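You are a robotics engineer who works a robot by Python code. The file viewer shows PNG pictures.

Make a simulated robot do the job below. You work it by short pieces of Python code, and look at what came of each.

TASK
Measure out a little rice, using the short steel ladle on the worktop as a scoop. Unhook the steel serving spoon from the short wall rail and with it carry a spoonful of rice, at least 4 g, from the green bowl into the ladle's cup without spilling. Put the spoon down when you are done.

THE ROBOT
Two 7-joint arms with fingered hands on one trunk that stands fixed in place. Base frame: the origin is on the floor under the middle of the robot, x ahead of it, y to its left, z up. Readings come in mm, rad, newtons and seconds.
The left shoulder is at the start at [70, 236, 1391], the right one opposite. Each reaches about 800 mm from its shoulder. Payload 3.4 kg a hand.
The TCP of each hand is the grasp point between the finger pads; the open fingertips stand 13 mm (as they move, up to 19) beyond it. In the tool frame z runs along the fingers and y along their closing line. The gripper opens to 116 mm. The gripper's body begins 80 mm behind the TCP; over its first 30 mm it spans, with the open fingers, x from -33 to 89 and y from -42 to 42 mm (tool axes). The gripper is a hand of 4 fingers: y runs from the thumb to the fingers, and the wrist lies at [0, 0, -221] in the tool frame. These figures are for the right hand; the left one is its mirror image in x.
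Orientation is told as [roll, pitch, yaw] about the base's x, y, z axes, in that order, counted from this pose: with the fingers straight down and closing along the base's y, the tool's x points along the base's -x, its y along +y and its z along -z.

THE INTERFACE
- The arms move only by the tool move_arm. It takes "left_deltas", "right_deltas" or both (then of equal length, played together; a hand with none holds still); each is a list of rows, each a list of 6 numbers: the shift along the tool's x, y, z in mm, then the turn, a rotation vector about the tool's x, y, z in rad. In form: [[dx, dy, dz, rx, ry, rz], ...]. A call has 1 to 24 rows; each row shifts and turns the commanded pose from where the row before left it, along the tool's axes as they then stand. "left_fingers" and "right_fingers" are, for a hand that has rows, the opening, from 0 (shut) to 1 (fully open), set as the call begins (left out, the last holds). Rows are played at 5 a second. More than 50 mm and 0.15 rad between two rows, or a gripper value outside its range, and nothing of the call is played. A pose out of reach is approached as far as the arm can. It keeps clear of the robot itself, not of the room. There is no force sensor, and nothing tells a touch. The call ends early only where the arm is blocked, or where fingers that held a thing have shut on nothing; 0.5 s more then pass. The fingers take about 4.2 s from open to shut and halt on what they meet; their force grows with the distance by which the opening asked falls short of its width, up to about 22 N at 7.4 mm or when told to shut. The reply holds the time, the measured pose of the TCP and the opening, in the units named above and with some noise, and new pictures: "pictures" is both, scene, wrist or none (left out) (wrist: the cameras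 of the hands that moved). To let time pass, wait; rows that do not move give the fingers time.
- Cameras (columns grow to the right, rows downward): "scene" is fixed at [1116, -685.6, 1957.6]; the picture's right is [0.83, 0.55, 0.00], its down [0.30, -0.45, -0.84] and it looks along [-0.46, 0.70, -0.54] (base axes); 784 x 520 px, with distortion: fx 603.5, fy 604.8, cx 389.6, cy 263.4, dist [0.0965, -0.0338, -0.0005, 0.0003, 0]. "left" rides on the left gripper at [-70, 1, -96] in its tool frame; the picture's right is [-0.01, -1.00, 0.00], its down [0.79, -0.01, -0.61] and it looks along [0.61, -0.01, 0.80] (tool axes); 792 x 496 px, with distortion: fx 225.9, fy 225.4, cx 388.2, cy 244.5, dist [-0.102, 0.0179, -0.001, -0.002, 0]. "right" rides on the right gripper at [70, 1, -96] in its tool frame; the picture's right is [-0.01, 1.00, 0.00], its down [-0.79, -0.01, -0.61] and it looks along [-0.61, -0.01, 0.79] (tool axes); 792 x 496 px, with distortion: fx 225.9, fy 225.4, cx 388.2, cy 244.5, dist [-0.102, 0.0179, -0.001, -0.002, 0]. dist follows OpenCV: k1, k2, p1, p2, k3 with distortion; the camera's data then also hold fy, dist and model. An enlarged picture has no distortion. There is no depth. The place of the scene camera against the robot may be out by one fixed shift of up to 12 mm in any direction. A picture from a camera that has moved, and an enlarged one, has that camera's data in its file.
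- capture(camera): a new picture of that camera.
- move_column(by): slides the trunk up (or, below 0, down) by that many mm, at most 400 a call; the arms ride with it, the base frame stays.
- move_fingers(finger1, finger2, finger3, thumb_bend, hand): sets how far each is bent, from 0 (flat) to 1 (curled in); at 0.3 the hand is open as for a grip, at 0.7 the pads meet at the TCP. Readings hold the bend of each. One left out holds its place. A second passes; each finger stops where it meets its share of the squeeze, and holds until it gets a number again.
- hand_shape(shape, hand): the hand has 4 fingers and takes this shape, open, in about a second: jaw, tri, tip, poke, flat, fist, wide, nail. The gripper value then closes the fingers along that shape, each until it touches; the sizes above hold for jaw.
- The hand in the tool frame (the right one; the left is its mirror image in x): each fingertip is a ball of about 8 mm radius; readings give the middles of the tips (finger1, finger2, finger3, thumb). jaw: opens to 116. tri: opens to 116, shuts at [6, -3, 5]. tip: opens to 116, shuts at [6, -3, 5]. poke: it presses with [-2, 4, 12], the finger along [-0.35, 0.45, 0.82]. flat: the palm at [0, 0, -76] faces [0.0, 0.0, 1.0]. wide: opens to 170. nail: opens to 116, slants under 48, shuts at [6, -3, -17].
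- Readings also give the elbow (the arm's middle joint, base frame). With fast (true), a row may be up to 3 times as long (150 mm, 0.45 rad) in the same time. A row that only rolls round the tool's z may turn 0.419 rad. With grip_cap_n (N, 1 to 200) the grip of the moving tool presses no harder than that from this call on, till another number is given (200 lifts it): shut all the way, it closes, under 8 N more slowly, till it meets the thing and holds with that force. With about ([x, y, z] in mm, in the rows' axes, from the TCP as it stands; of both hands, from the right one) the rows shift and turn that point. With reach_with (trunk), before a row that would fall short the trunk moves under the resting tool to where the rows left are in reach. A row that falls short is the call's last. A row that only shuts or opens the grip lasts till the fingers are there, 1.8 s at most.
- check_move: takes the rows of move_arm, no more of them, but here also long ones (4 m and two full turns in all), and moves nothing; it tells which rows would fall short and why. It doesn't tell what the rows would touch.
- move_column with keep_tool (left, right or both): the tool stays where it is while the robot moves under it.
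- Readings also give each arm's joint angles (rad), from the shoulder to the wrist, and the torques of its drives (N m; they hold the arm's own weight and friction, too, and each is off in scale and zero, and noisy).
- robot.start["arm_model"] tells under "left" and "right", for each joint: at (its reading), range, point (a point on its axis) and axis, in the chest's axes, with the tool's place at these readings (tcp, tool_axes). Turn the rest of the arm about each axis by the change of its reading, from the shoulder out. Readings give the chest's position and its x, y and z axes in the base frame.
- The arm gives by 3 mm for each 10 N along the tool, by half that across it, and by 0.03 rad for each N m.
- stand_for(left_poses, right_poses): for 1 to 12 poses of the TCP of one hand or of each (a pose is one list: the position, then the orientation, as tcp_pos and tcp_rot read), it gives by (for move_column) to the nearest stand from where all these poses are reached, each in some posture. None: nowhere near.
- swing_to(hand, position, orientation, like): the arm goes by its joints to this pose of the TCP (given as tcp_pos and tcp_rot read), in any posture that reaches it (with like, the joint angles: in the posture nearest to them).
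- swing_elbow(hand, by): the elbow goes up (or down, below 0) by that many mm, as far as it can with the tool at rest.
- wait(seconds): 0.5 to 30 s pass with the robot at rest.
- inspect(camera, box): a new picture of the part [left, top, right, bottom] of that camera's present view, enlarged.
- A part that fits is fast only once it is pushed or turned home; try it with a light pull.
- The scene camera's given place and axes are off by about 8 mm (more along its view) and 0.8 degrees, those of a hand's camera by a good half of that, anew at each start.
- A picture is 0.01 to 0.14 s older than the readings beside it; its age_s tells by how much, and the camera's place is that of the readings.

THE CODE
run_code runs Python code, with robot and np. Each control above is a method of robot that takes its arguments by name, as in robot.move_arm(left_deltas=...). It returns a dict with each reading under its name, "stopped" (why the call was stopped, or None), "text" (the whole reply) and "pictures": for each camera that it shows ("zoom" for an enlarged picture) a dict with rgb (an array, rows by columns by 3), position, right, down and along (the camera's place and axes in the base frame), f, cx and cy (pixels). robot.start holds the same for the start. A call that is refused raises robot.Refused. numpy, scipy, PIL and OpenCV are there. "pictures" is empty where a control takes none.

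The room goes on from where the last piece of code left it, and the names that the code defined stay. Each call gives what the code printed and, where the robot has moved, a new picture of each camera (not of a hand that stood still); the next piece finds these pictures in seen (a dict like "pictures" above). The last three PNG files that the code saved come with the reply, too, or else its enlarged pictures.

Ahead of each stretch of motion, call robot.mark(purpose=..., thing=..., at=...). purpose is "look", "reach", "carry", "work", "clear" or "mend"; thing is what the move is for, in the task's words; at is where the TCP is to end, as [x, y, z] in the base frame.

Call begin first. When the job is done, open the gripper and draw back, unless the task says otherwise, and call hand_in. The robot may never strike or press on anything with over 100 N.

Request:
begin()

```text
The code runs in /workdir/runs/start0.
time: 0.0
left_tcp_pos: [202.9, 284.8, 1521.9]
left_tcp_rot: [-0.002, -0.003, 0.002]
left_finger_gap: 115.9
left_shape: jaw
left_bend: [0.3, 0.3, 0.3, 0.3]
left_fingertips: [[-19.4, 66.7, 5.2], [19.0, 65.7, 5.1], [18.9, -66.2, 5.2], [-18.1, -66.2, 4.7]]
left_joint angles: [0.621, 2.51, 0.272, 1.916, -0.346, 2.009, -1.107]
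left_joint torques: [-0.24, 3.84, 1.46, -3.91, -0.05, 0.04, 0.06]
left_elbow: [-36.6, 391.6, 1591.8]
right_tcp_pos: [282.7, 48.9, 1564.5]
right_tcp_rot: [0.003, 0.004, -0.002]
right_finger_gap: 115.9
right_shape: jaw
right_bend: [0.3, 0.3, 0.3, 0.3]
right_fingertips: [[19.9, 65.9, 4.7], [-18.9, 66.2, 4.2], [-18.5, -66.5, 5.0], [19.1, -65.5, 5.6]]
right_joint angles: [2.665, -0.01, -1.592, 1.047, 2.611, -2.011, -0.269]
right_joint torques: [6.66, 4.54, 2.42, -4.11, 0.0, -0.11, -0.02]
right_elbow: [195.4, -204.8, 1635.0]
trunk travel left (down, up): [-898.0, 42.0]
chest position: [0.3, 1.1, 1391.7]
chest axes: [[1.0, 0.0002, -0.001], [-0.0002, 1.0, -0.0012], [0.001, 0.0012, 1.0]]
at 0 s; pictures: scene, right, left
```

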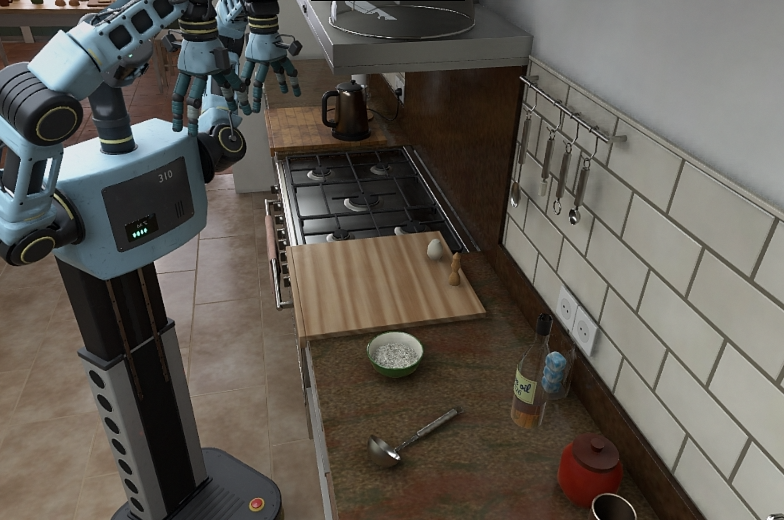

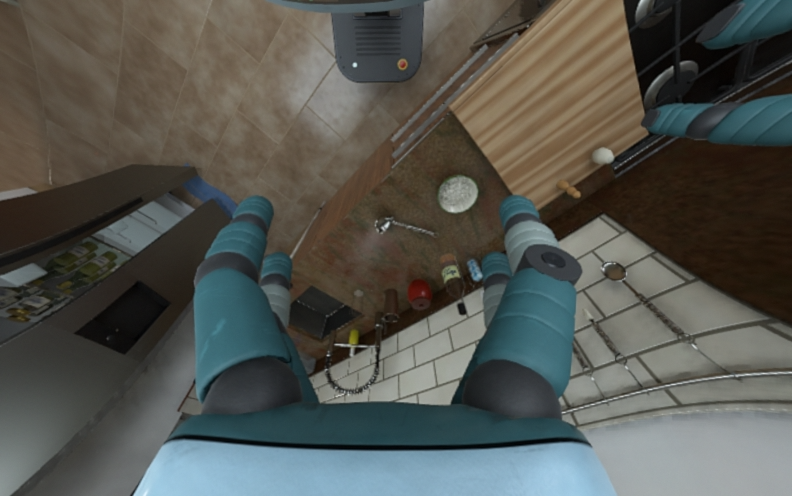

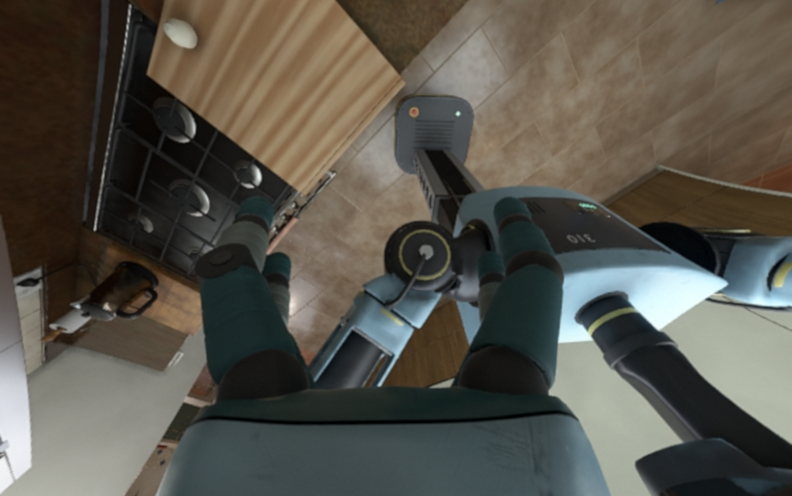

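```python
from PIL import Image
import cv2, json
print(robot.start.keys())
for k,v in robot.start['pictures'].items():
    print(k,{a:(b if a!='rgb' else b.shape) for a,b in v.items()})
print(json.dumps(robot.start['arm_model'],default=lambda o:np.array(o).tolist()))
z1=robot.inspect(camera='scene',box=[490,60,660,240])['pictures']['zoom']
z2=robot.inspect(camera='scene',box=[340,315,490,485])['pictures']['zoom']
z3=robot.inspect(camera='right',box=[560,240,792,420])['pictures']['zoom']
print({a:(b if a!='rgb' else b.shape) for a,b in z1.items()})
```

```text
dict_keys(['stopped', 'text', 'time', 'left_tcp_pos', 'left_tcp_rot', 'left_finger_gap', 'left_shape', 'left_bend', 'left_fingertips', 'left_joint angles', 'left_joint torques', 'left_elbow', 'right_tcp_pos', 'right_tcp_rot', 'right_finger_gap', 'right_shape', 'right_bend', 'right_fingertips', 'right_joint angles', 'right_joint torques', 'right_elbow', 'trunk travel left (down, up)', 'chest position', 'chest axes', 'pictures', 'arm_model'])
scene {'position': array([1116. , -685.6, 1957.6]), 'right': array([0.835 , 0.5503, 0.    ]), 'down': array([ 0.2991, -0.4539, -0.8393]), 'along': array([-0.4618,  0.7008, -0.5436]), 'f': 603.5, 'cx': 389.6, 'cy': 263.4, 'fy': 604.8, 'dist': array([ 0.0965, -0.0338, -0.0005,  0.0003,  0.    ]), 'model': 'radial', 'age_s': 0.041, 'rgb': (520, 784, 3)}
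right {'position': array([ 212. ,   48.7, 1660.8]), 'right': array([9.800e-03, 9.999e-01, 2.000e-04]), 'down': array([ 0.7958, -0.0079,  0.6055]), 'along': array([ 0.6054, -0.0058, -0.7959]), 'f': 225.9, 'cx': 388.2, 'cy': 244.5, 'fy': 225.4, 'dist': array([-0.102 ,  0.0179, -0.001 , -0.002 ,  0.    ]), 'model': 'radial', 'age_s': 0.028, 'rgb': (496, 792, 3)}
left {'position': array([ 273. ,  284.6, 1618.8]), 'right': array([ 0.0104, -0.9999,  0.0041]), 'down': array([-0.7953, -0.0058,  0.6062]), 'along': array([-0.6061, -0.0097, -0.7954]), 'f': 225.9, 'cx': 388.2, 'cy': 244.5, 'fy': 225.4, 'dist': array([-0.102 ,  0.0179, -0.001 , -0.002 ,  0.    ]), 'model': 'radial', 'age_s': 0.024, 'rgb': (496, 792, 3)}
{"left": {"at": [0.62116, 2.50891, 0.27157, 1.9169, -0.34575, 2.00957, -1.10636], "range": [[-1.15192, 2.96706], [-0.40143, 2.56563], [-2.56563, 2.56563], [0.03491, 2.51327], [-2.86234, 2.86234], [-2.00713, 2.00713], [-3.00197, 3.00197]], "point": [[68.6, 167.5, 0.4], [68.6, 234.4, 0.4], [30.1, 282.8, 54.3], [-40.1, 389.7, 199.7], [32.5, 364.2, 265.5], [199.5, 280.7, 353.5], [199.6, 280.7, 298.5]], "axis": [[0.0, -1.0, -0.0012], [0.8127, -0.0007, 0.5827], [0.47, -0.5905, -0.6561], [0.5499, 0.7773, -0.3057], [-0.809, 0.4046, -0.4265], [0.4469, 0.8946, 0.0009], [-0.0021, 0.0001, 1.0]], "slides": [false, false, false, false, false, false, false], "tcp": [199.9, 280.7, 132.1], "tool_axes": [[-1.0, -0.0011, -0.0021], [-0.0011, 1.0, -0.0001], [0.0021, -0.0001, -1.0]]}, "right": {"at": [2.66494, -0.01047, -1.59226, 1.04755, 2.61066, -2.00975, -0.26878], "range": [[-1.15192, 2.96706], [-0.40143, 2.56563], [-2.56563, 2.56563], [0.03491, 2.51327], [-2.86234, 2.86234], [-2.00713, 2.00713], [-3.00197, 3.00197]], "point": [[68.7, -170.9, -0.1], [68.7, -237.8, -0.1], [106.2, -237.0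, 72.8], [194.3, -206.6, 242.5], [228.9, -136.1, 306.4], [278.7, 43.6, 394.9], [278.8, 43.8, 339.9]], "axis": [[0.0, -1.0, -0.0012], [0.889, 0.0006, -0.458], [0.458, 0.0094, 0.8889], [-0.8889, 0.021, 0.4577], [0.2413, 0.8707, 0.4286], [0.9637, -0.2669, -0.0003], [0.0008, 0.004, -1.0]], "slides": [false, false, false, false, false, false, false], "tcp": [278.9, 44.5, 173.5], "tool_axes": [[-1.0, 0.0015, -0.0008], [0.0015, 1.0, 0.004], [0.0008, 0.004, -1.0]]}}
{'position': array([1116. , -685.6, 1957.6]), 'right': array([0.835 , 0.5503, 0.    ]), 'down': array([ 0.2991, -0.4539, -0.8393]), 'along': array([-0.4618,  0.7008, -0.5436]), 'f': 1770.1, 'cx': -143.0, 'cy': 587.5, 'age_s': 0.041, 'rgb': (521, 784, 3)}
at 0 s; pictures: 002_zoom.png, 003_zoom.png, 004_zoom.png
```

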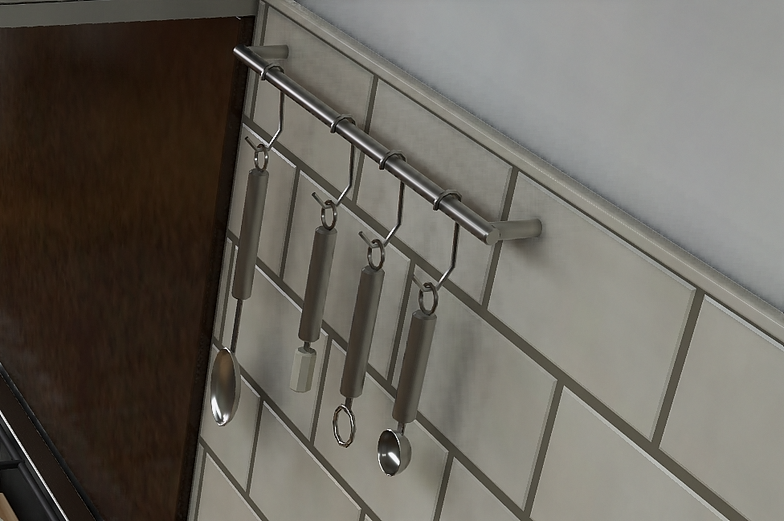

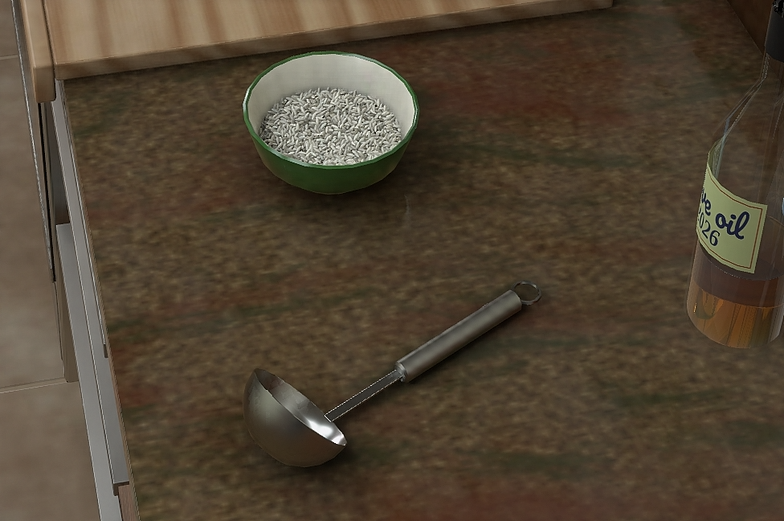

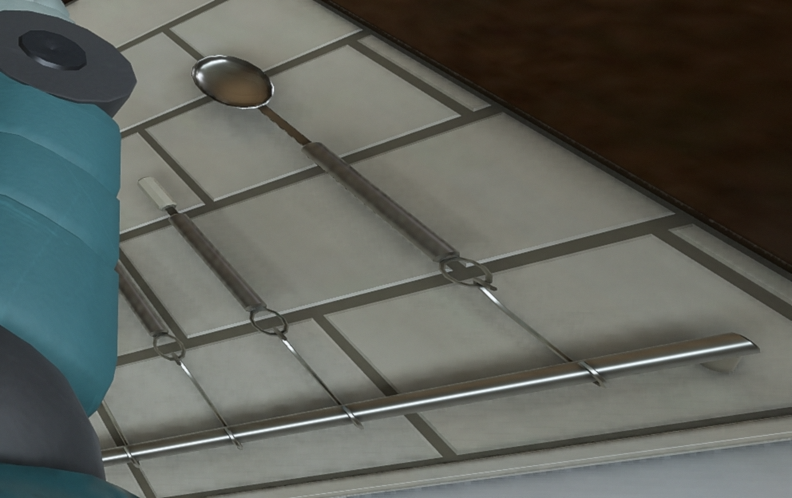

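```python
from scipy.spatial.transform import Rotation as Rot
np.set_printoptions(precision=3,suppress=True,linewidth=160)
def ray(c,u,v):
    f=c['f']; fy=c.get('fy',f)
    if 'dist' in c and c['dist'] is not None:
        K=np.array([[f,0,c['cx']],[0,fy,c['cy']],[0,0,1.]])
        p=cv2.undistortPointsIter(np.array([[[u,v]]],float),K,np.array(c['dist'],float),None,None,(3,100,1e-9))[0,0]
    else: p=[(u-c['cx'])/f,(v-c['cy'])/fy]
    d=p[0]*np.array(c['right'])+p[1]*np.array(c['down'])+np.array(c['along'])
    return np.array(c['position'],float),d/np.linalg.norm(d)
def proj(c,P):
    P=np.atleast_2d(np.array(P,float))-np.array(c['position'])
    x=P@np.array(c['right']);y=P@np.array(c['down']);z=P@np.array(c['along'])
    x=x/z;y=y/z
    if 'dist' in c and c['dist'] is not None:
        k1,k2,p1,p2,k3=c['dist'];r=x*x+y*y;s=1+k1*r+k2*r*r+k3*r**3
        x,y=x*s+2*p1*x*y+p2*(r+2*x*x),y*s+p1*(r+2*y*y)+2*p2*x*y
    return np.stack([c['f']*x+c['cx'],c.get('fy',c['f'])*y+c['cy']],1)
def tri(*rays):
    A=np.zeros((3,3));b=np.zeros(3)
    for o,d in rays:
        M=np.eye(3)-np.outer(d,d);A+=M;b+=M@o
    p=np.linalg.solve(A,b)
    return p,[round(float(np.linalg.norm(np.cross(p-o,d))),1) for o,d in rays]
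def onz(c,u,v,z):
    o,d=ray(c,u,v);return o+d*(z-o[2])/d[2]
def onplane(c,u,v,p0,n):
    o,d=ray(c,u,v);return o+d*((np.array(p0)-o)@n)/(d@n)
def zoom(cam,box): return robot.inspect(camera=cam,box=[int(b) for b in box])['pictures']['zoom']
for n,a,b in [('bowl c',(224,386),(233,82)),('hbot',(241,297),(311,149)),('htop',(259,172),(449,256)),('ring',(261,157),(466,271)),('hookrail',(272,72),(591,370)),('railend',(238,51),(752,344)),('ring2',(329,215),(268,321)),('ring3',(376,255),(168,346)),('hr2',(343,124),(350,412)),('hr3',(392,160),(232,434)),('hr4',(446,200),(130,452))]:
    print(n,*tri(ray(z1,*a),ray(z3,*b)))
z4=zoom('right',[360,165,490,250])
z5=zoom('scene',[500,70,560,140])
z6=zoom('scene',[355,420,425,475])
```

```text
bowl c [ 613.43   665.894 1261.74 ] [2.6, 2.6]
hbot [ 617.716  667.325 1345.778] [1.7, 1.7]
htop [ 617.324  671.931 1451.222] [1.6, 1.6]
ring [ 617.584  671.312 1463.409] [2.3, 2.3]
hookrail [ 617.333  672.761 1530.763] [4.2, 4.2]
railend [ 570.472  714.89  1531.523] [2.7, 2.7]
ring2 [ 707.99   587.622 1460.497] [1.5, 1.5]
ring3 [ 763.777  535.534 1458.805] [1.2, 1.2]
hr2 [ 707.566  589.425 1528.077] [4.0, 4.0]
hr3 [ 763.33   536.803 1527.167] [3.6, 3.6]
hr4 [ 819.165  483.745 1525.934] [3.5, 3.5]
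at 0 s; pictures: 005_zoom.png, 006_zoom.png, 007_zoom.png
```

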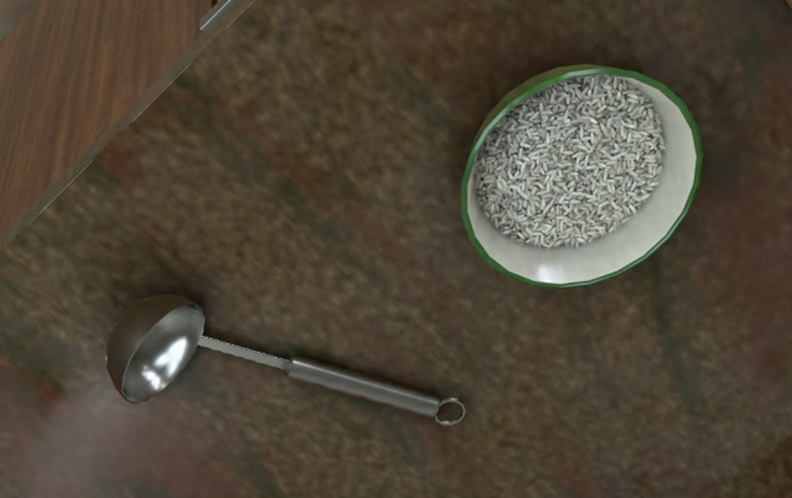

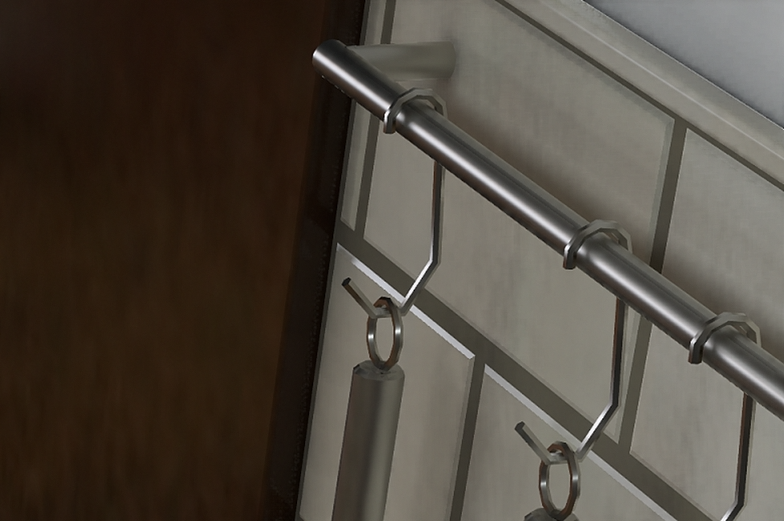

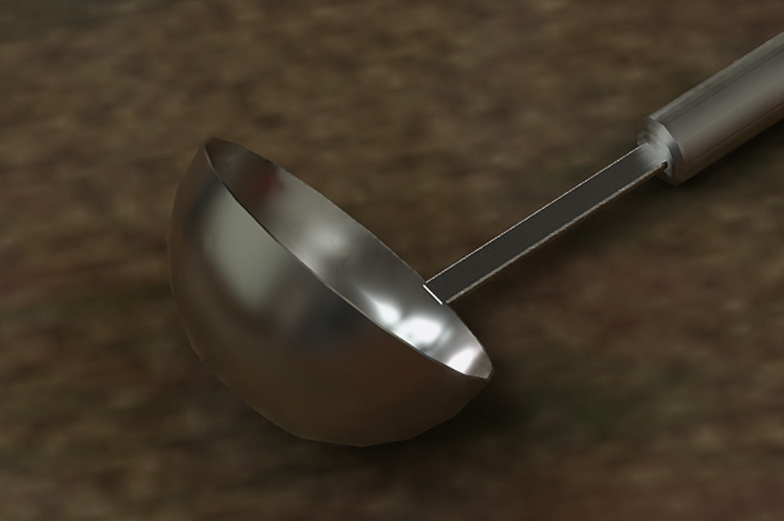

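```python
for n,a,b in [('ring',(528,293),(450,411)),('htop',(517,300),(437,407)),('hbot',(402,372),(291,367)),('neck',(327,417),(200,341))]:
    print(n,*tri(ray(z2,*a),ray(z4,*b)))
z7=zoom('right',[368,208,404,240])
z8=zoom('scene',[360,325,430,382])
z9=zoom('scene',[495,160,545,215])
```

```text
ring [713.422 224.839 931.718] [8.9, 8.9]
htop [709.934 215.181 931.291] [9.3, 9.3]
hbot [675.6   112.064 931.03 ] [10.6, 10.6]
neck [654.036  50.134 931.249] [11.2, 11.2]
at 0 s; pictures: 008_zoom.png, 009_zoom.png, 010_zoom.png
```

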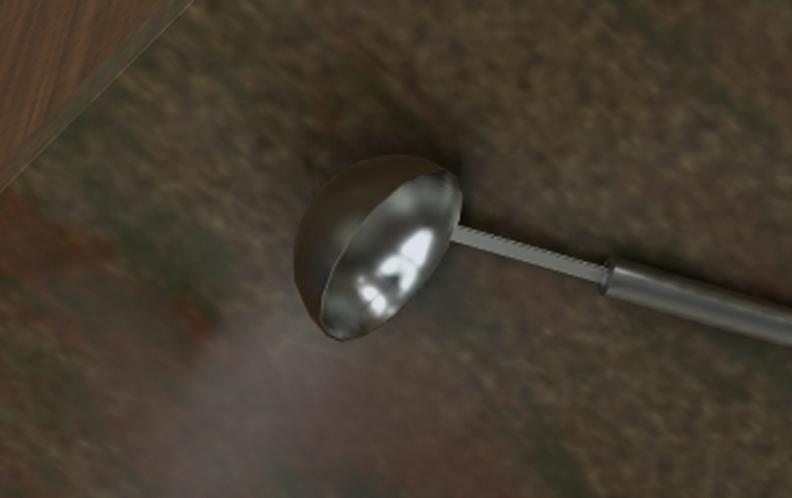

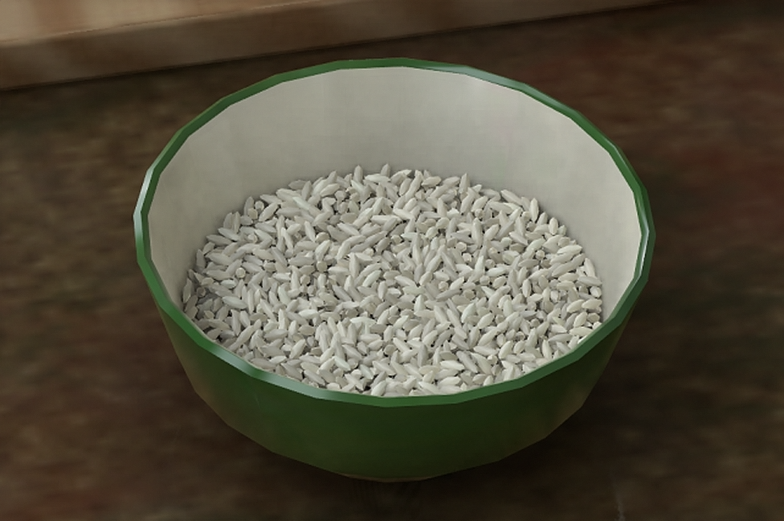

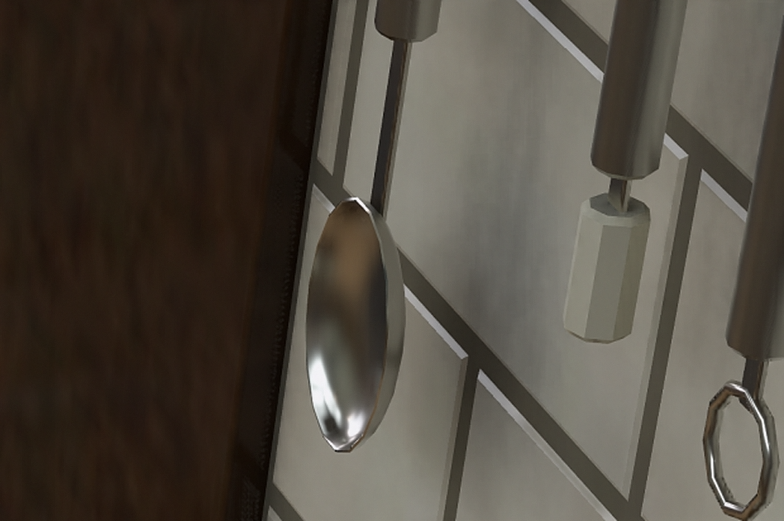

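```python
a1=zoom('scene',[160,55,310,145])
a2=zoom('scene',[275,215,500,350])
a3=zoom('scene',[225,480,285,520])
```

```text
at 0 s; pictures: 011_zoom.png, 012_zoom.png, 013_zoom.png
```

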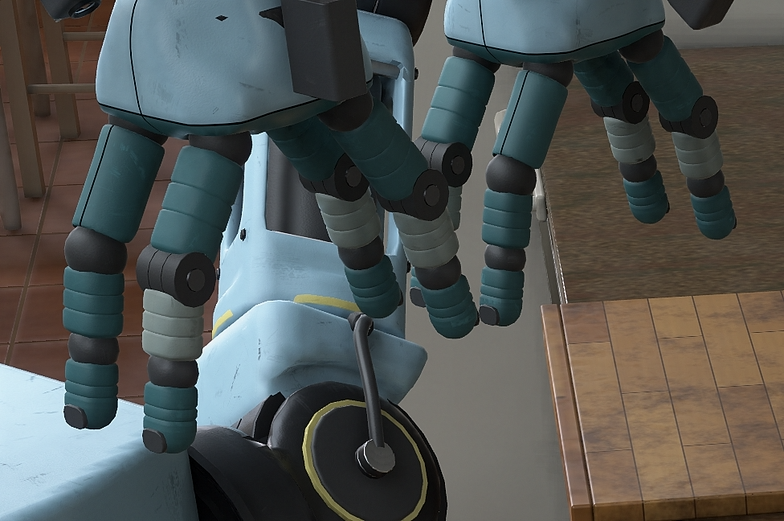

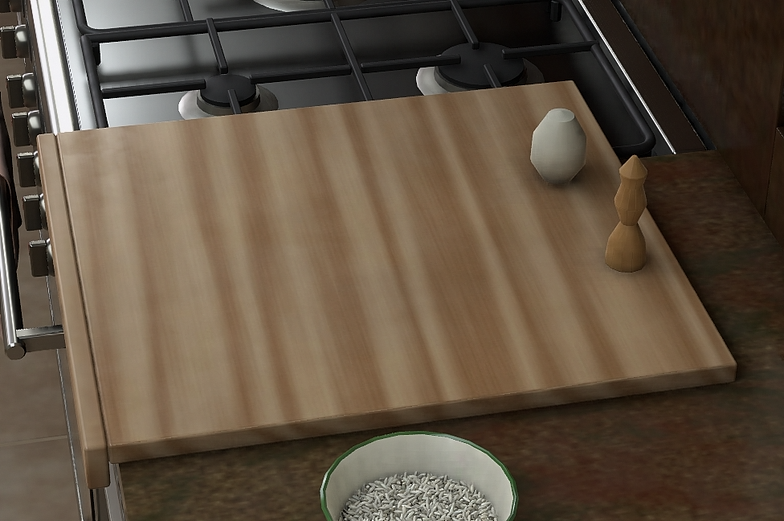

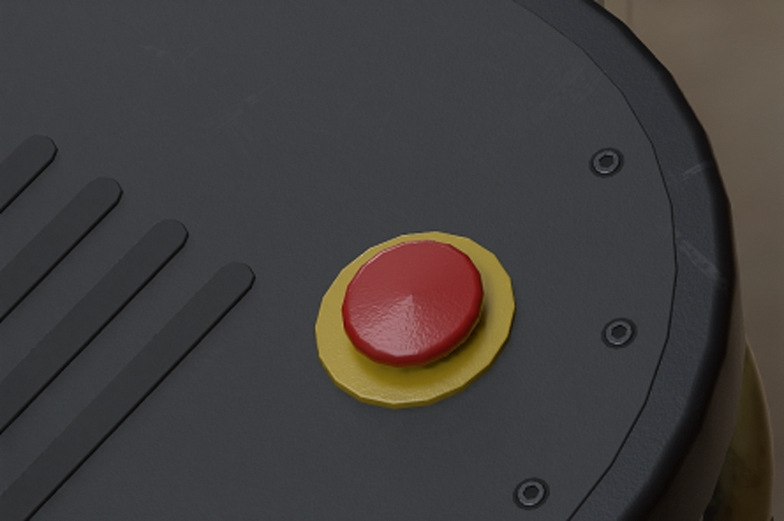

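```python
b1=zoom('right',[430,80,660,225])
b2=zoom('right',[335,35,425,90])
b3=zoom('right',[200,170,590,320])
```

```text
at 0 s; pictures: 014_zoom.png, 015_zoom.png, 016_zoom.png
```

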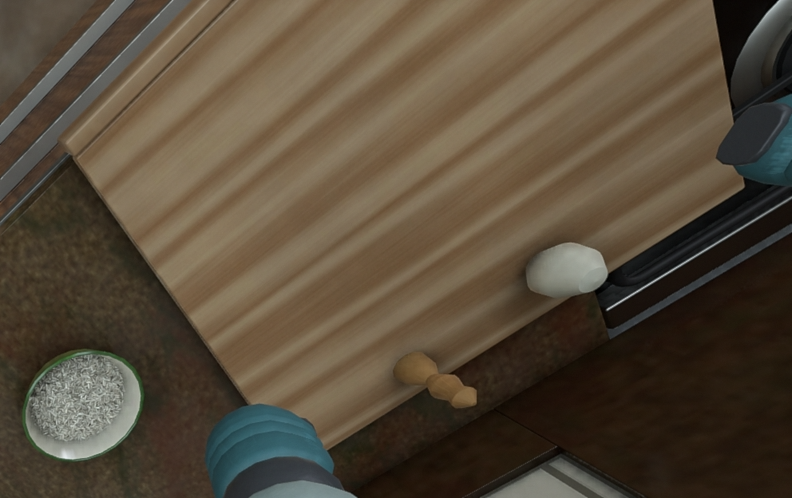

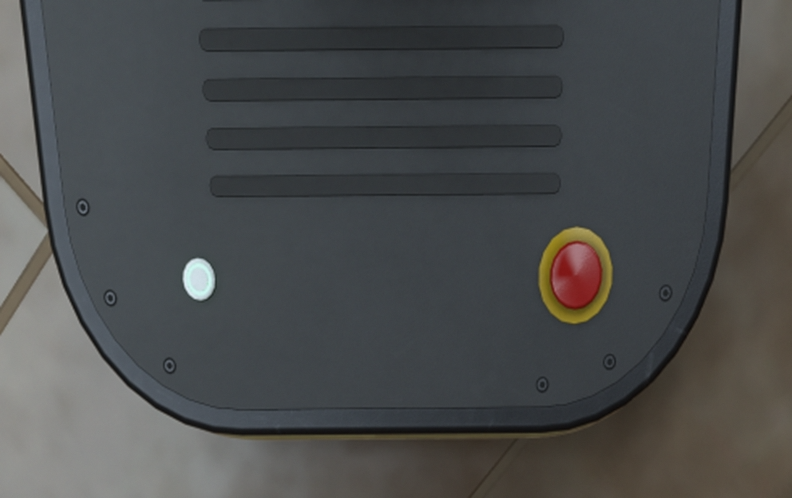

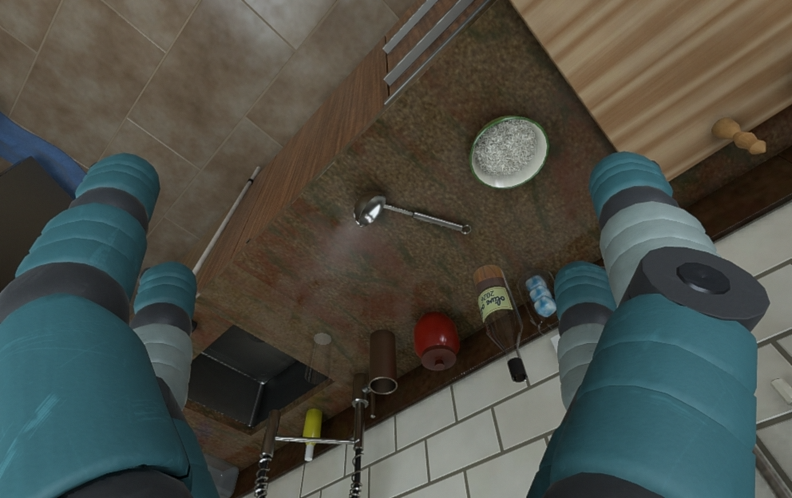

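```python
c1=zoom('left',[130,5,420,205])
c2=zoom('left',[390,85,480,140])
c3=zoom('left',[200,170,590,320])
```

```text
at 0 s; pictures: 017_zoom.png, 018_zoom.png, 019_zoom.png
```

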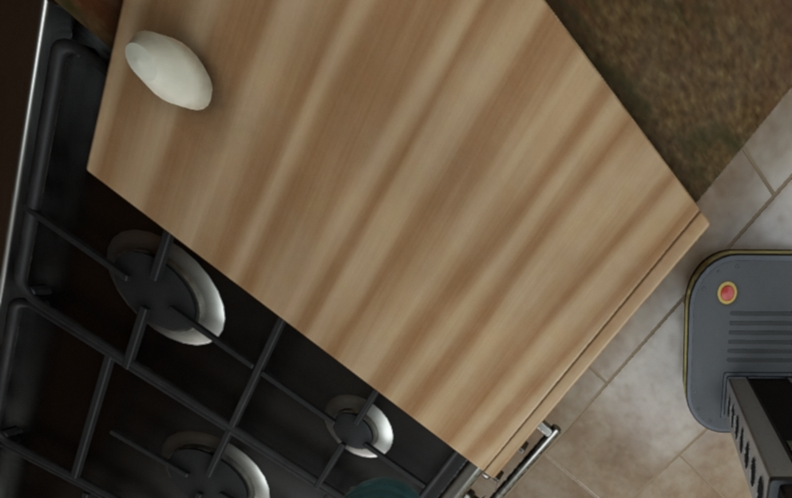

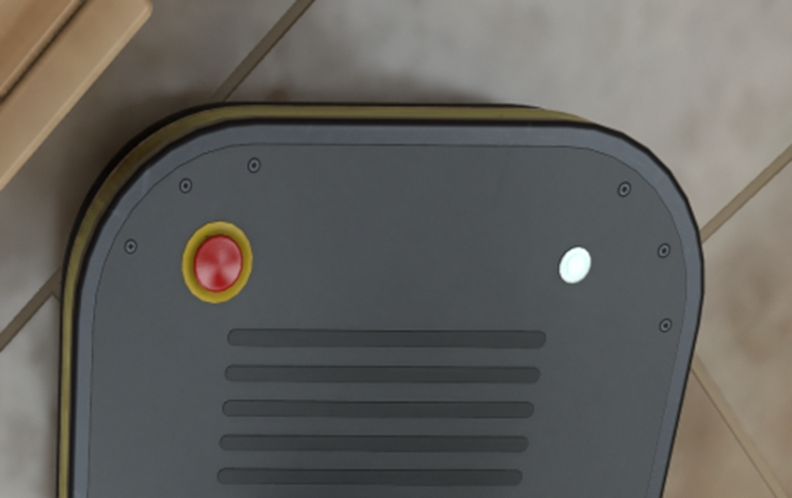

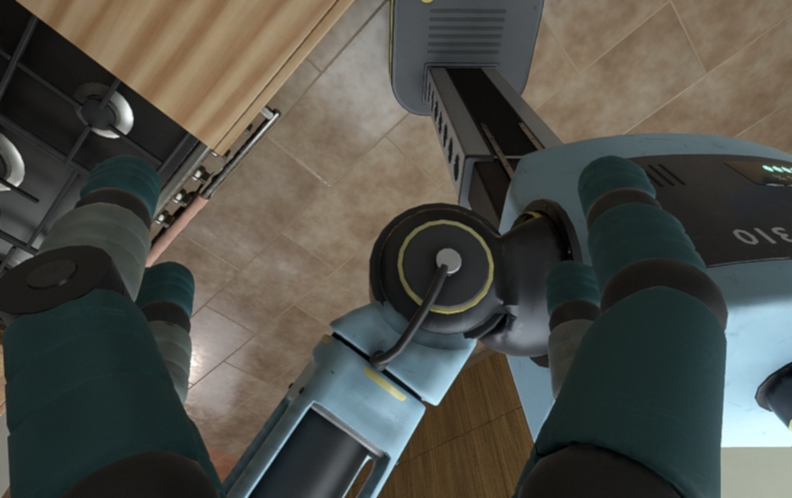

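```python
from scipy.optimize import least_squares
for c in (z3,z4,z7,b1,b2,b3,c1,c2,c3): print(c['position'],c['along'],c['right'],c['f'])
R0=np.diag([-1.,1,-1])
def rpy2R(r): return Rot.from_euler('xyz',r).as_matrix()@R0
def R2rpy(R): return Rot.from_matrix(R@R0).as_euler('xyz')
S=robot.start
def tips(s,h):
    return np.array(s[h+'_tcp_pos'])+np.array(s[h+'_fingertips'])@rpy2R(s[h+'_tcp_rot']).T
print(proj(a1,tips(S,'right')),proj(a1,tips(S,'left')))
print(proj(b3,tips(S,'right')),proj(c3,tips(S,'left')))
```

```text
[ 212.    48.7 1660.8] [ 0.605 -0.006 -0.796] [0.01 1.   0.  ] 528.8
[ 212.    48.7 1660.8] [ 0.605 -0.006 -0.796] [0.01 1.   0.  ] 1277.7
[ 212.    48.7 1660.8] [ 0.605 -0.006 -0.796] [0.01 1.   0.  ] 2194.9
[ 212.    48.7 1660.8] [ 0.605 -0.006 -0.796] [0.01 1.   0.  ] 641.9
[ 212.    48.7 1660.8] [ 0.605 -0.006 -0.796] [0.01 1.   0.  ] 1665.4
[ 212.    48.7 1660.8] [ 0.605 -0.006 -0.796] [0.01 1.   0.  ] 418.6
[ 273.   284.6 1618.8] [-0.606 -0.01  -0.795] [ 0.01  -1.     0.004] 475.3
[ 273.   284.6 1618.8] [-0.606 -0.01  -0.795] [ 0.01  -1.     0.004] 1747.0
[ 273.   284.6 1618.8] [-0.606 -0.01  -0.795] [ 0.01  -1.     0.004] 418.6
[[456.917 334.473]
 [535.832 353.535]
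 [255.498 472.083]
 [180.013 449.245]] [[793.319 258.918]
 [723.236 244.085]
 [511.258 329.466]
 [579.118 345.106]]
[[629.255 167.85 ]
 [587.392 278.874]
 [174.321 277.917]
 [136.63  171.852]] [[122.123 164.98 ]
 [168.316 274.099]
 [576.762 275.692]
 [618.5   173.576]]
at 0 s; pictures: none, as the robot has not moved
```

```python
CAL={'scene':np.zeros(6),'left':np.zeros(6),'right':np.zeros(6)}
def corr(c,name,cal=None,extra=None):
    e=(cal or CAL)[name]
    if extra is not None: e=e+extra
    A=np.stack([c['right'],c['down'],c['along']],1).astype(float)
    U,_,Vt=np.linalg.svd(A);A=U@Vt
    A2=A@Rot.from_rotvec(e[3:]).as_matrix()
    d=dict(c);d['position']=np.array(c['position'])+A@e[:3];d['right'],d['down'],d['along']=A2.T
    return d
OBS={
 'estop':[('scene',a3,410,298),('right',b2,577,274),('left',c2,219,263)],
 's1':[('scene',a3,606,161),('right',b2,665,293),('left',c2,130,246)],
 's2':[('scene',a3,618,332),('right',b2,609,362),('left',c2,185,185)],
 's3':[('scene',a3,531,493),('right',b2,542,384),('left',c2,254,165)],
 's4':[('right',b2,169,366),('left',c2,624,189)],
 's6':[('right',b2,83,207),('left',c2,665,325)],
 'egg':[('scene',a2,562,115),('right',b1,592,280),('left',c1,135,57)],
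 'bc1':[('scene',a2,573,81),('right',b1,744,188),('left',c1,88,169)],
 'bc2':[('scene',a2,109,447),('right',b1,77,158),('left',c1,699,209)],
 'bc3':[('scene',a2,56,135),('left',c1,484,470)],
 'mill':[('scene',a2,634,155),('right',b1,477,403)],
 'lring':[('scene',z2,528,293),('right',z4,450,411)],
 'lhbot':[('scene',z6,654,153),('right',z7,606,277)],
 'lneck':[('scene',z6,433,295),('right',z7,455,233)],
 'sbowl':[('scene',z9,346,325),('right',z3,233,82)],
 'sring':[('scene',z5,385,334),('right',z3,466,271)],
 'ring2':[('scene',z5,560,481),('right',z3,268,321)],
 'ring3':[('scene',z1,376,255),('right',z3,168,346)],
 'hr1':[('scene',z5,414,116),('right',z3,591,370)],
 'hr2':[('scene',z5,597,250),('right',z3,350,412)],
 'hr3':[('scene',z5,725,343),('right',z3,232,434)],
 'hr4':[('scene',z1,446,202),('right',z3,130,452)],
}
tr,tl=tips(S,'right'),tips(S,'left')
KNOWN=[('scene',a1,378,297,tr[0],2.),('scene',a1,453,316,tr[1],2.),('scene',a1,171,432,tr[2],2.),('scene',a1,92,408,tr[3],2.),
       ('scene',a1,714,221,tl[0],2.),('scene',a1,648,205,tl[1],2.),('scene',a1,501,308,tl[3],2.)]
CONS=[lambda P:(P['bc1'][2]-P['bc2'][2])/1.5,lambda P:(P['bc3'][2]-P['bc2'][2])/1.5,lambda P:(P['hr1'][2]-P['hr4'][2])/1.,lambda P:(P['s1'][2]-P['s6'][2])/1.,lambda P:(P['sring'][2]-P['ring3'][2])/1.]
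def BA(verbose=True):
    global CAL,PT
    names=list(OBS)
    P0=[tri(*[ray(corr(c,n),u,v) for n,c,u,v in OBS[k]])[0] for k in names]
    views={}
    for k in names:
        for n,c,u,v in OBS[k]:
            if n!='scene': views.setdefault((n,)+tuple(np.round(c['position'],2)),len(views))
    nv=len(views)
    pre=[]
    for i,k in enumerate(names):
        for n,c,u,v in OBS[k]: pre.append((i,None,n,c,u,v,None))
    for n,c,u,v,p,s in KNOWN: pre.append((None,p,n,c,u,v,s))
    L=[]
    for i,p,n,c,u,v,s in pre:
        c0=corr(c,n,{n:np.zeros(6)});o,d=ray(c0,u,v);A=np.stack([c0['right'],c0['down'],c0['along']],1)
        dl=A.T@d;e1=np.cross(dl,[0,1,0.]);e1/=np.linalg.norm(e1);e2=np.cross(dl,e1)
        L.append((i,p,n,o,A,np.stack([e1,e2]),views.get((n,)+tuple(np.round(c['position'],2))),s,c['f']))
    def res(x):
        cal={'scene':x[:6],'left':x[6:12],'right':x[12:18]}
        V=x[18:18+6*nv].reshape(-1,6);P=x[18+6*nv:].reshape(-1,3)
        r=[]
        for i,p,n,o,A,E,vi,s,f in L:
            e=cal[n]+(V[vi] if vi is not None else 0)
            X=P[i] if i is not None else p
            q=Rot.from_rotvec(e[3:]).as_matrix().T@(A.T@(X-o)-e[:3])
            sg=s if s else np.hypot(0.5,np.linalg.norm(q)*1.2/f)
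            r+=list(E@q/sg)
        r+=list(cal['scene']/[9,9,12,.012,.012,.012])
        for h in('left','right'): r+=list(cal[h]/[3,3,4,.006,.006,.006])
        r+=list((V/[.5,.5,.5,.002,.002,.002]).ravel())
        D=dict(zip(names,P));r+=[g(D) for g in CONS]
        return np.array(r)
    x0=np.r_[CAL['scene'],CAL['left'],CAL['right'],np.zeros(6*nv),np.ravel(P0)]
    s=least_squares(res,x0,x_scale='jac',loss='soft_l1',max_nfev=40)
    x=s.x;CAL={'scene':x[:6],'left':x[6:12],'right':x[12:18]};PT=dict(zip(names,x[18+6*nv:].reshape(-1,3)))
    if verbose:
        print(CAL);r=res(x);j=0
        for k in names:
            m=2*len(OBS[k]);print(k,PT[k].round(1),r[j:j+m].round(1));j+=m
        print(r[j:].round(1))
BA()
```

```text
{'scene': array([ 3.286,  5.96 ,  3.658, -0.005,  0.021, -0.001]), 'left': array([ 0.455, -0.962, -2.072,  0.001,  0.006,  0.008]), 'right': array([-0.347, -2.565, -0.743, -0.001, -0.001, -0.004])}
estop [133.4 120.7 254.8] [-0.1  0.1  0.7 -0.3  0.4 -0.3]
s1 [142.3 179.8 246.2] [-0.  -0.1 -0.3  0.1 -0.2 -0.1]
s2 [177.  145.1 246. ] [-0.1 -0.  -0.2  0.2 -0.3 -0.1]
s3 [188.5 100.9 245.7] [ 0.2 -0.  -0.2 -0.2  0.2  0.2]
s4 [ 176.9 -147.5  243.5] [-0.   0.3 -0.1  0.2]
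s6 [  98.  -192.8  246.1] [-0.1 -0.  -0.1 -0.1]
egg [388.2 757.8 983.4] [-0.1  0.  -0.4 -0.3 -0.8 -0. ]
bc1 [316.4 918.1 917.8] [0.  0.  0.3 0.5 0.7 0.1]
bc2 [286.7 240.4 917.7] [0.2 0.1 0.1 0.  0.1 0.3]
bc3 [-37.4 563.  917.8] [ 0.2 -0.1  0.3  0.1]
mill [ 499.8  673.2 1024.7] [-0.1  0.2  0.3  0.3]
lring [735.9 238.5 905.9] [ 0.5 -0.4 -0.5 -0.4]
lhbot [694.5 119.5 908.8] [-0.2  0.2  0.3  0.2]
lneck [673.6  58.3 908.6] [-0.  0.  0.  0.]
sbowl [ 636.   706.4 1233.4] [-0.1  0.2  0.9  0.6]
sring [ 640.1  711.4 1444.9] [-0.   0.2  0.4  0.2]
ring2 [ 732.5  618.5 1445. ] [-0.   0.1  0.1  0.1]
ring3 [ 789.   561.5 1444.9] [-0.  -0.   0.   0.1]
hr1 [ 639.3  712.  1515.4] [-0.   0.   0.1  0.1]
hr2 [ 731.7  619.8 1515.3] [ 0.  -0.2 -0.4 -0.3]
hr3 [ 788.7  562.7 1515.5] [ 0.  -0.2 -0.4 -0.3]
hr4 [ 844.4  504.7 1515.4] [ 0.1 -0.3 -0.4 -0.4]
[ 0.5  0.3 -0.4  0.3  0.2  0.1 -0.1  0.  -0.7 -0.5  0.3 -0.7  0.2 -0.   0.4  0.7  0.3 -0.4  1.7 -0.   0.2 -0.3 -0.5  0.2  1.   1.3 -0.1 -0.9 -0.2 -0.2 -0.1
 -0.6 -0.  -0.1 -0.  -0.1 -0.  -0.2  0.  -0.1 -0.1  0.1  0.2  0.3  0.   0.1  0.   0.  -0. ]
at 0 s; pictures: none, as the robot has not moved
```

```python
def fitcircle(obs,c0,n0,r0,fixn=False):
    rays=[ray(corr(c,n),u,v) for n,c,pts in obs for u,v in pts]
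    th=np.linspace(0,2*np.pi,1440)
    def mk(x):
        nn=np.array([np.sin(x[4])*np.cos(x[5]),np.sin(x[4])*np.sin(x[5]),np.cos(x[4])]) if not fixn else np.array(n0,float)
        e1=np.cross(nn,[1,0.1,0]);e1/=np.linalg.norm(e1);e2=np.cross(nn,e1)
        return nn,x[:3]+x[3]*(np.outer(np.cos(th),e1)+np.outer(np.sin(th),e2))
    def res(x):
        nn,C=mk(x);r=[]
        for o,d in rays:
            dist=np.linalg.norm(np.cross(C-o,d),axis=1).min()
            p=o+d*((x[:3]-o)@nn)/(d@nn)
            r.append(dist*np.sign(np.linalg.norm(p-x[:3])-x[3]))
        return np.array(r)
    x0=np.r_[c0,r0,np.arccos(n0[2]),np.arctan2(n0[1],n0[0])]
    s=least_squares(res,x0,diff_step=None,x_scale=[1,1,1,1,.03,.03])
    return s.x,mk(s.x)[0],res(s.x)
lad_obs=[('scene',z6,[(205,145),(215,138),(270,160),(330,200),(390,252),(460,318),(492,367),(486,379),(440,366),(380,328),(320,281),(260,224),(220,178)]),
 ('right',z7,[(445,171),(459,182),(461,210),(432,270),(395,312),(360,336),(338,339),(323,318),(327,278),(350,240),(385,202),(420,177)])]
x,nl,r=fitcircle(lad_obs,[668,40,940],[.25,.75,.6],38);print(x,nl,np.degrees(x[4:]),r.round(1));LC=x[:3];LR=x[3]
bowl_obs=[('scene',z8,[(135,215),(150,166),(232,96),(338,61),(405,58),(530,86),(618,147),(654,230),(645,280),(575,358),(455,403),(385,407),(255,378),(160,308)]),
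 ('right',z4,[(462,190),(470,240),(520,280),(565,287),(640,262),(690,205),(702,155),(680,97),(640,74),(590,69),(530,90),(482,137)])]
x,_,r=fitcircle(bowl_obs,[520,240,955],[0,0,1.],65,True);print(x,r.round(1));BC=x[:3];BR=x[3]
rice_obs=[('scene',z8,[(185,290),(205,243),(250,203),(320,177),(390,170),(460,180),(530,205),(580,250),(603,300)]),
 ('right',z4,[(480,200),(510,237),(555,248),(600,237),(640,205),(662,165),(660,120),(640,88)])]
x,_,r=fitcircle(rice_obs,[520,240,935],[0,0,1.],55,True);print(x,r.round(1))
U=(PT['hr4']-PT['hr1']);U[2]=0;U/=np.linalg.norm(U);N=np.cross([0,0,1.],U);print(U,N)
O=PT['sring'].copy()
def loc(p): return np.array([(p-O)@U,(p-O)@N,p[2]]).round(1)
for nm,c,uv in [('hooktip',z5,(346,282)),('hookb1',z5,(374,313)),('hookb2',z5,(403,310)),('hookbend',z5,(436,263)),('hooktop',z5,(440,160)),('ringtop',z5,(387,297)),('ringbot',z5,(384,370)),('htop',z5,(378,371)),('hl',z5,(343,450)),('hr',z5,(394,450)),('hbot',z9,(406,30)),('stembot',z9,(380,205)),('rimtop',z9,(357,199)),('rimbot',z9,(340,450)),('back',z9,(404,310)),('railc',z5,(414,116))]:
    print(nm,loc(onplane(corr(c,'scene'),*uv,O,U)))
# wall post
pe=tri(ray(corr(z5,'scene'),325,55),ray(corr(z3,'right'),750,344));print('rail end',loc(pe[0]),pe[1])
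```

```text
[665.337  34.458 939.475  39.091   0.875   1.225] [0.26  0.722 0.641] [50.131 70.214] [-0.7 -0.1  0.3  0.4 -0.   0.7  1.   0.3 -0.2 -0.3 -0.4 -0.6 -0.6  0.4 -0.3 -0.3 -0.9 -0.8 -0.3 -0.2 -0.1  1.4  0.7  0.1  0.2]
[535.392 281.682 959.749  69.492   0.      0.   ] [-0.3  0.2 -0.4  0.5  0.5  0.4  0.4  0.4  0.2 -0.2  0.3  0.2  0.1  0.2  0.1  0.9 -0.6 -0.5 -0.4 -0.6 -0.3  0.5 -0.3 -0.1 -0.2 -0.6]
[535.538 281.947 930.658  56.699   0.      0.   ] [-0.2  0.3  0.5  0.1 -0.2 -0.5  0.4  0.2  0.7 -0.5  0.1  0.3  0.1 -0.7 -0.3 -0.7  0.6]
[ 0.703 -0.711  0.   ] [ 0.711  0.703 -0.   ]
hooktip [   0.   -16.1 1463. ]
hookb1 [  -0.    -4.9 1452.1]
hookb2 [   0.     5.1 1452.5]
hookbend [   0.    14.2 1467.4]
hooktop [   0.    10.5 1501.1]
ringtop [   0.    -1.1 1457.2]
ringbot [   0.     1.4 1432.6]
htop [   0.    -0.6 1432.4]
hl [   0.    -9.1 1406.1]
hr [   0.     9.  1404.8]
hbot [   0.    -0.7 1320.7]
stembot [   0.    -1.1 1269. ]
rimtop [   0.    -8.1 1271.5]
rimbot [   0.    -2.7 1193.5]
back [   0.    10.6 1236. ]
railc [   0.    -0.6 1515.8]
rail end [ -67.7   -2.5 1516.6] [1.0, 1.0]
at 0 s; pictures: none, as the robot has not moved
```

```python
def overlay(c,name,ptsets,fn,cols=[(255,0,0),(0,255,0),(0,160,255),(255,255,0)],rad=1):
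    im=np.ascontiguousarray(c['rgb'].copy());cc=corr(c,name)
    for P,col in zip(ptsets,cols*5):
        P=np.atleast_2d(P);P=P[(P-cc['position'])@cc['along']>5]
        if len(P)==0: continue
        for u,v in proj(cc,P):
            if abs(u)<5000 and abs(v)<5000: cv2.circle(im,(int(round(u)),int(round(v))),rad,col,-1)
    if fn: Image.fromarray(im).save(fn)
    return im
e1=np.cross(nl,[0,0,1.]);e1/=np.linalg.norm(e1);e2=np.cross(nl,e1)
hem=np.array([LC+LR*(np.cos(p)*(np.cos(t)*e1+np.sin(t)*e2)-np.sin(p)*nl) for p in np.radians([0,15,30,45,60,75,89]) for t in np.linspace(0,6.283,80)])
overlay(z6,'scene',[hem],'o1.png');overlay(z7,'right',[hem],'o2.png')
sc=corr(S['pictures']['scene'],'scene')
print('bottle',onz(sc,527,414,900),'glass',onz(sc,551,388,900),'jar',onz(sc,585,490,900))
print('counter edge',onz(sc,309,345,900),onz(sc,333,519,900),loc(onz(sc,309,345,900)),loc(onz(sc,333,519,900)))
print('board corner',onz(corr(a2,'scene'),735,364,918),loc(onz(corr(a2,'scene'),735,364,918)))
print('post at wall',loc(onplane(corr(z5,'scene'),450,60,O-55*U,U)))
for uv in [(532,36),(528,66)]: print('hood at wall',loc(onplane(sc,*uv,O+45*N,N)))
uh=loc(onplane(sc,528,66,O+45*N,N))[0]
for uv in [(334,46),(336,74)]: print('hood front',loc(onplane(sc,*uv,O+uh*U,U)),onplane(sc,*uv,O+uh*U,U))
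rc=corr(z3,'right')
for uv in [(192,72),(203,57),(235,58),(262,72),(273,92),(262,107),(235,107),(205,93)]: print(loc(onplane(rc,*uv,O-5*N,N)))
h1=zoom('scene',[280,0,560,150]);Image.fromarray(h1['rgb']).save('o3.png')
```

```text
bottle [869.005 320.227 900.   ] glass [886.327 430.458 900.   ] jar [1038.952  195.054  900.   ]
counter edge [300.963 232.348 900.   ] [ 655.278 -133.067  900.   ] [ 102.1 -578.   900. ] [ 611. -583.  900.]
board corner [639.582 592.969 918.   ] [ 83.8 -83.6 918. ]
post at wall [ -55.    35.8 1515.6]
hood at wall [-142.7   45.  1591.4]
hood at wall [-140.7   45.  1520.1]
hood front [-140.7 -450.4 1590.4] [ 220.965  494.692 1590.431]
hood front [-140.7 -448.3 1526.5] [ 222.413  496.124 1526.505]
[  18.4   -5.  1205.7]
[  -0.8   -5.  1194.5]
[ -20.1   -5.  1211.1]
[ -25.1   -5.  1237.7]
[ -16.3   -5.  1261.8]
[   1.2   -5.  1271.8]
[  17.5   -5.  1261.3]
[  26.1   -5.  1234.4]
at 0 s; pictures: o1.png, o2.png, o3.png
```

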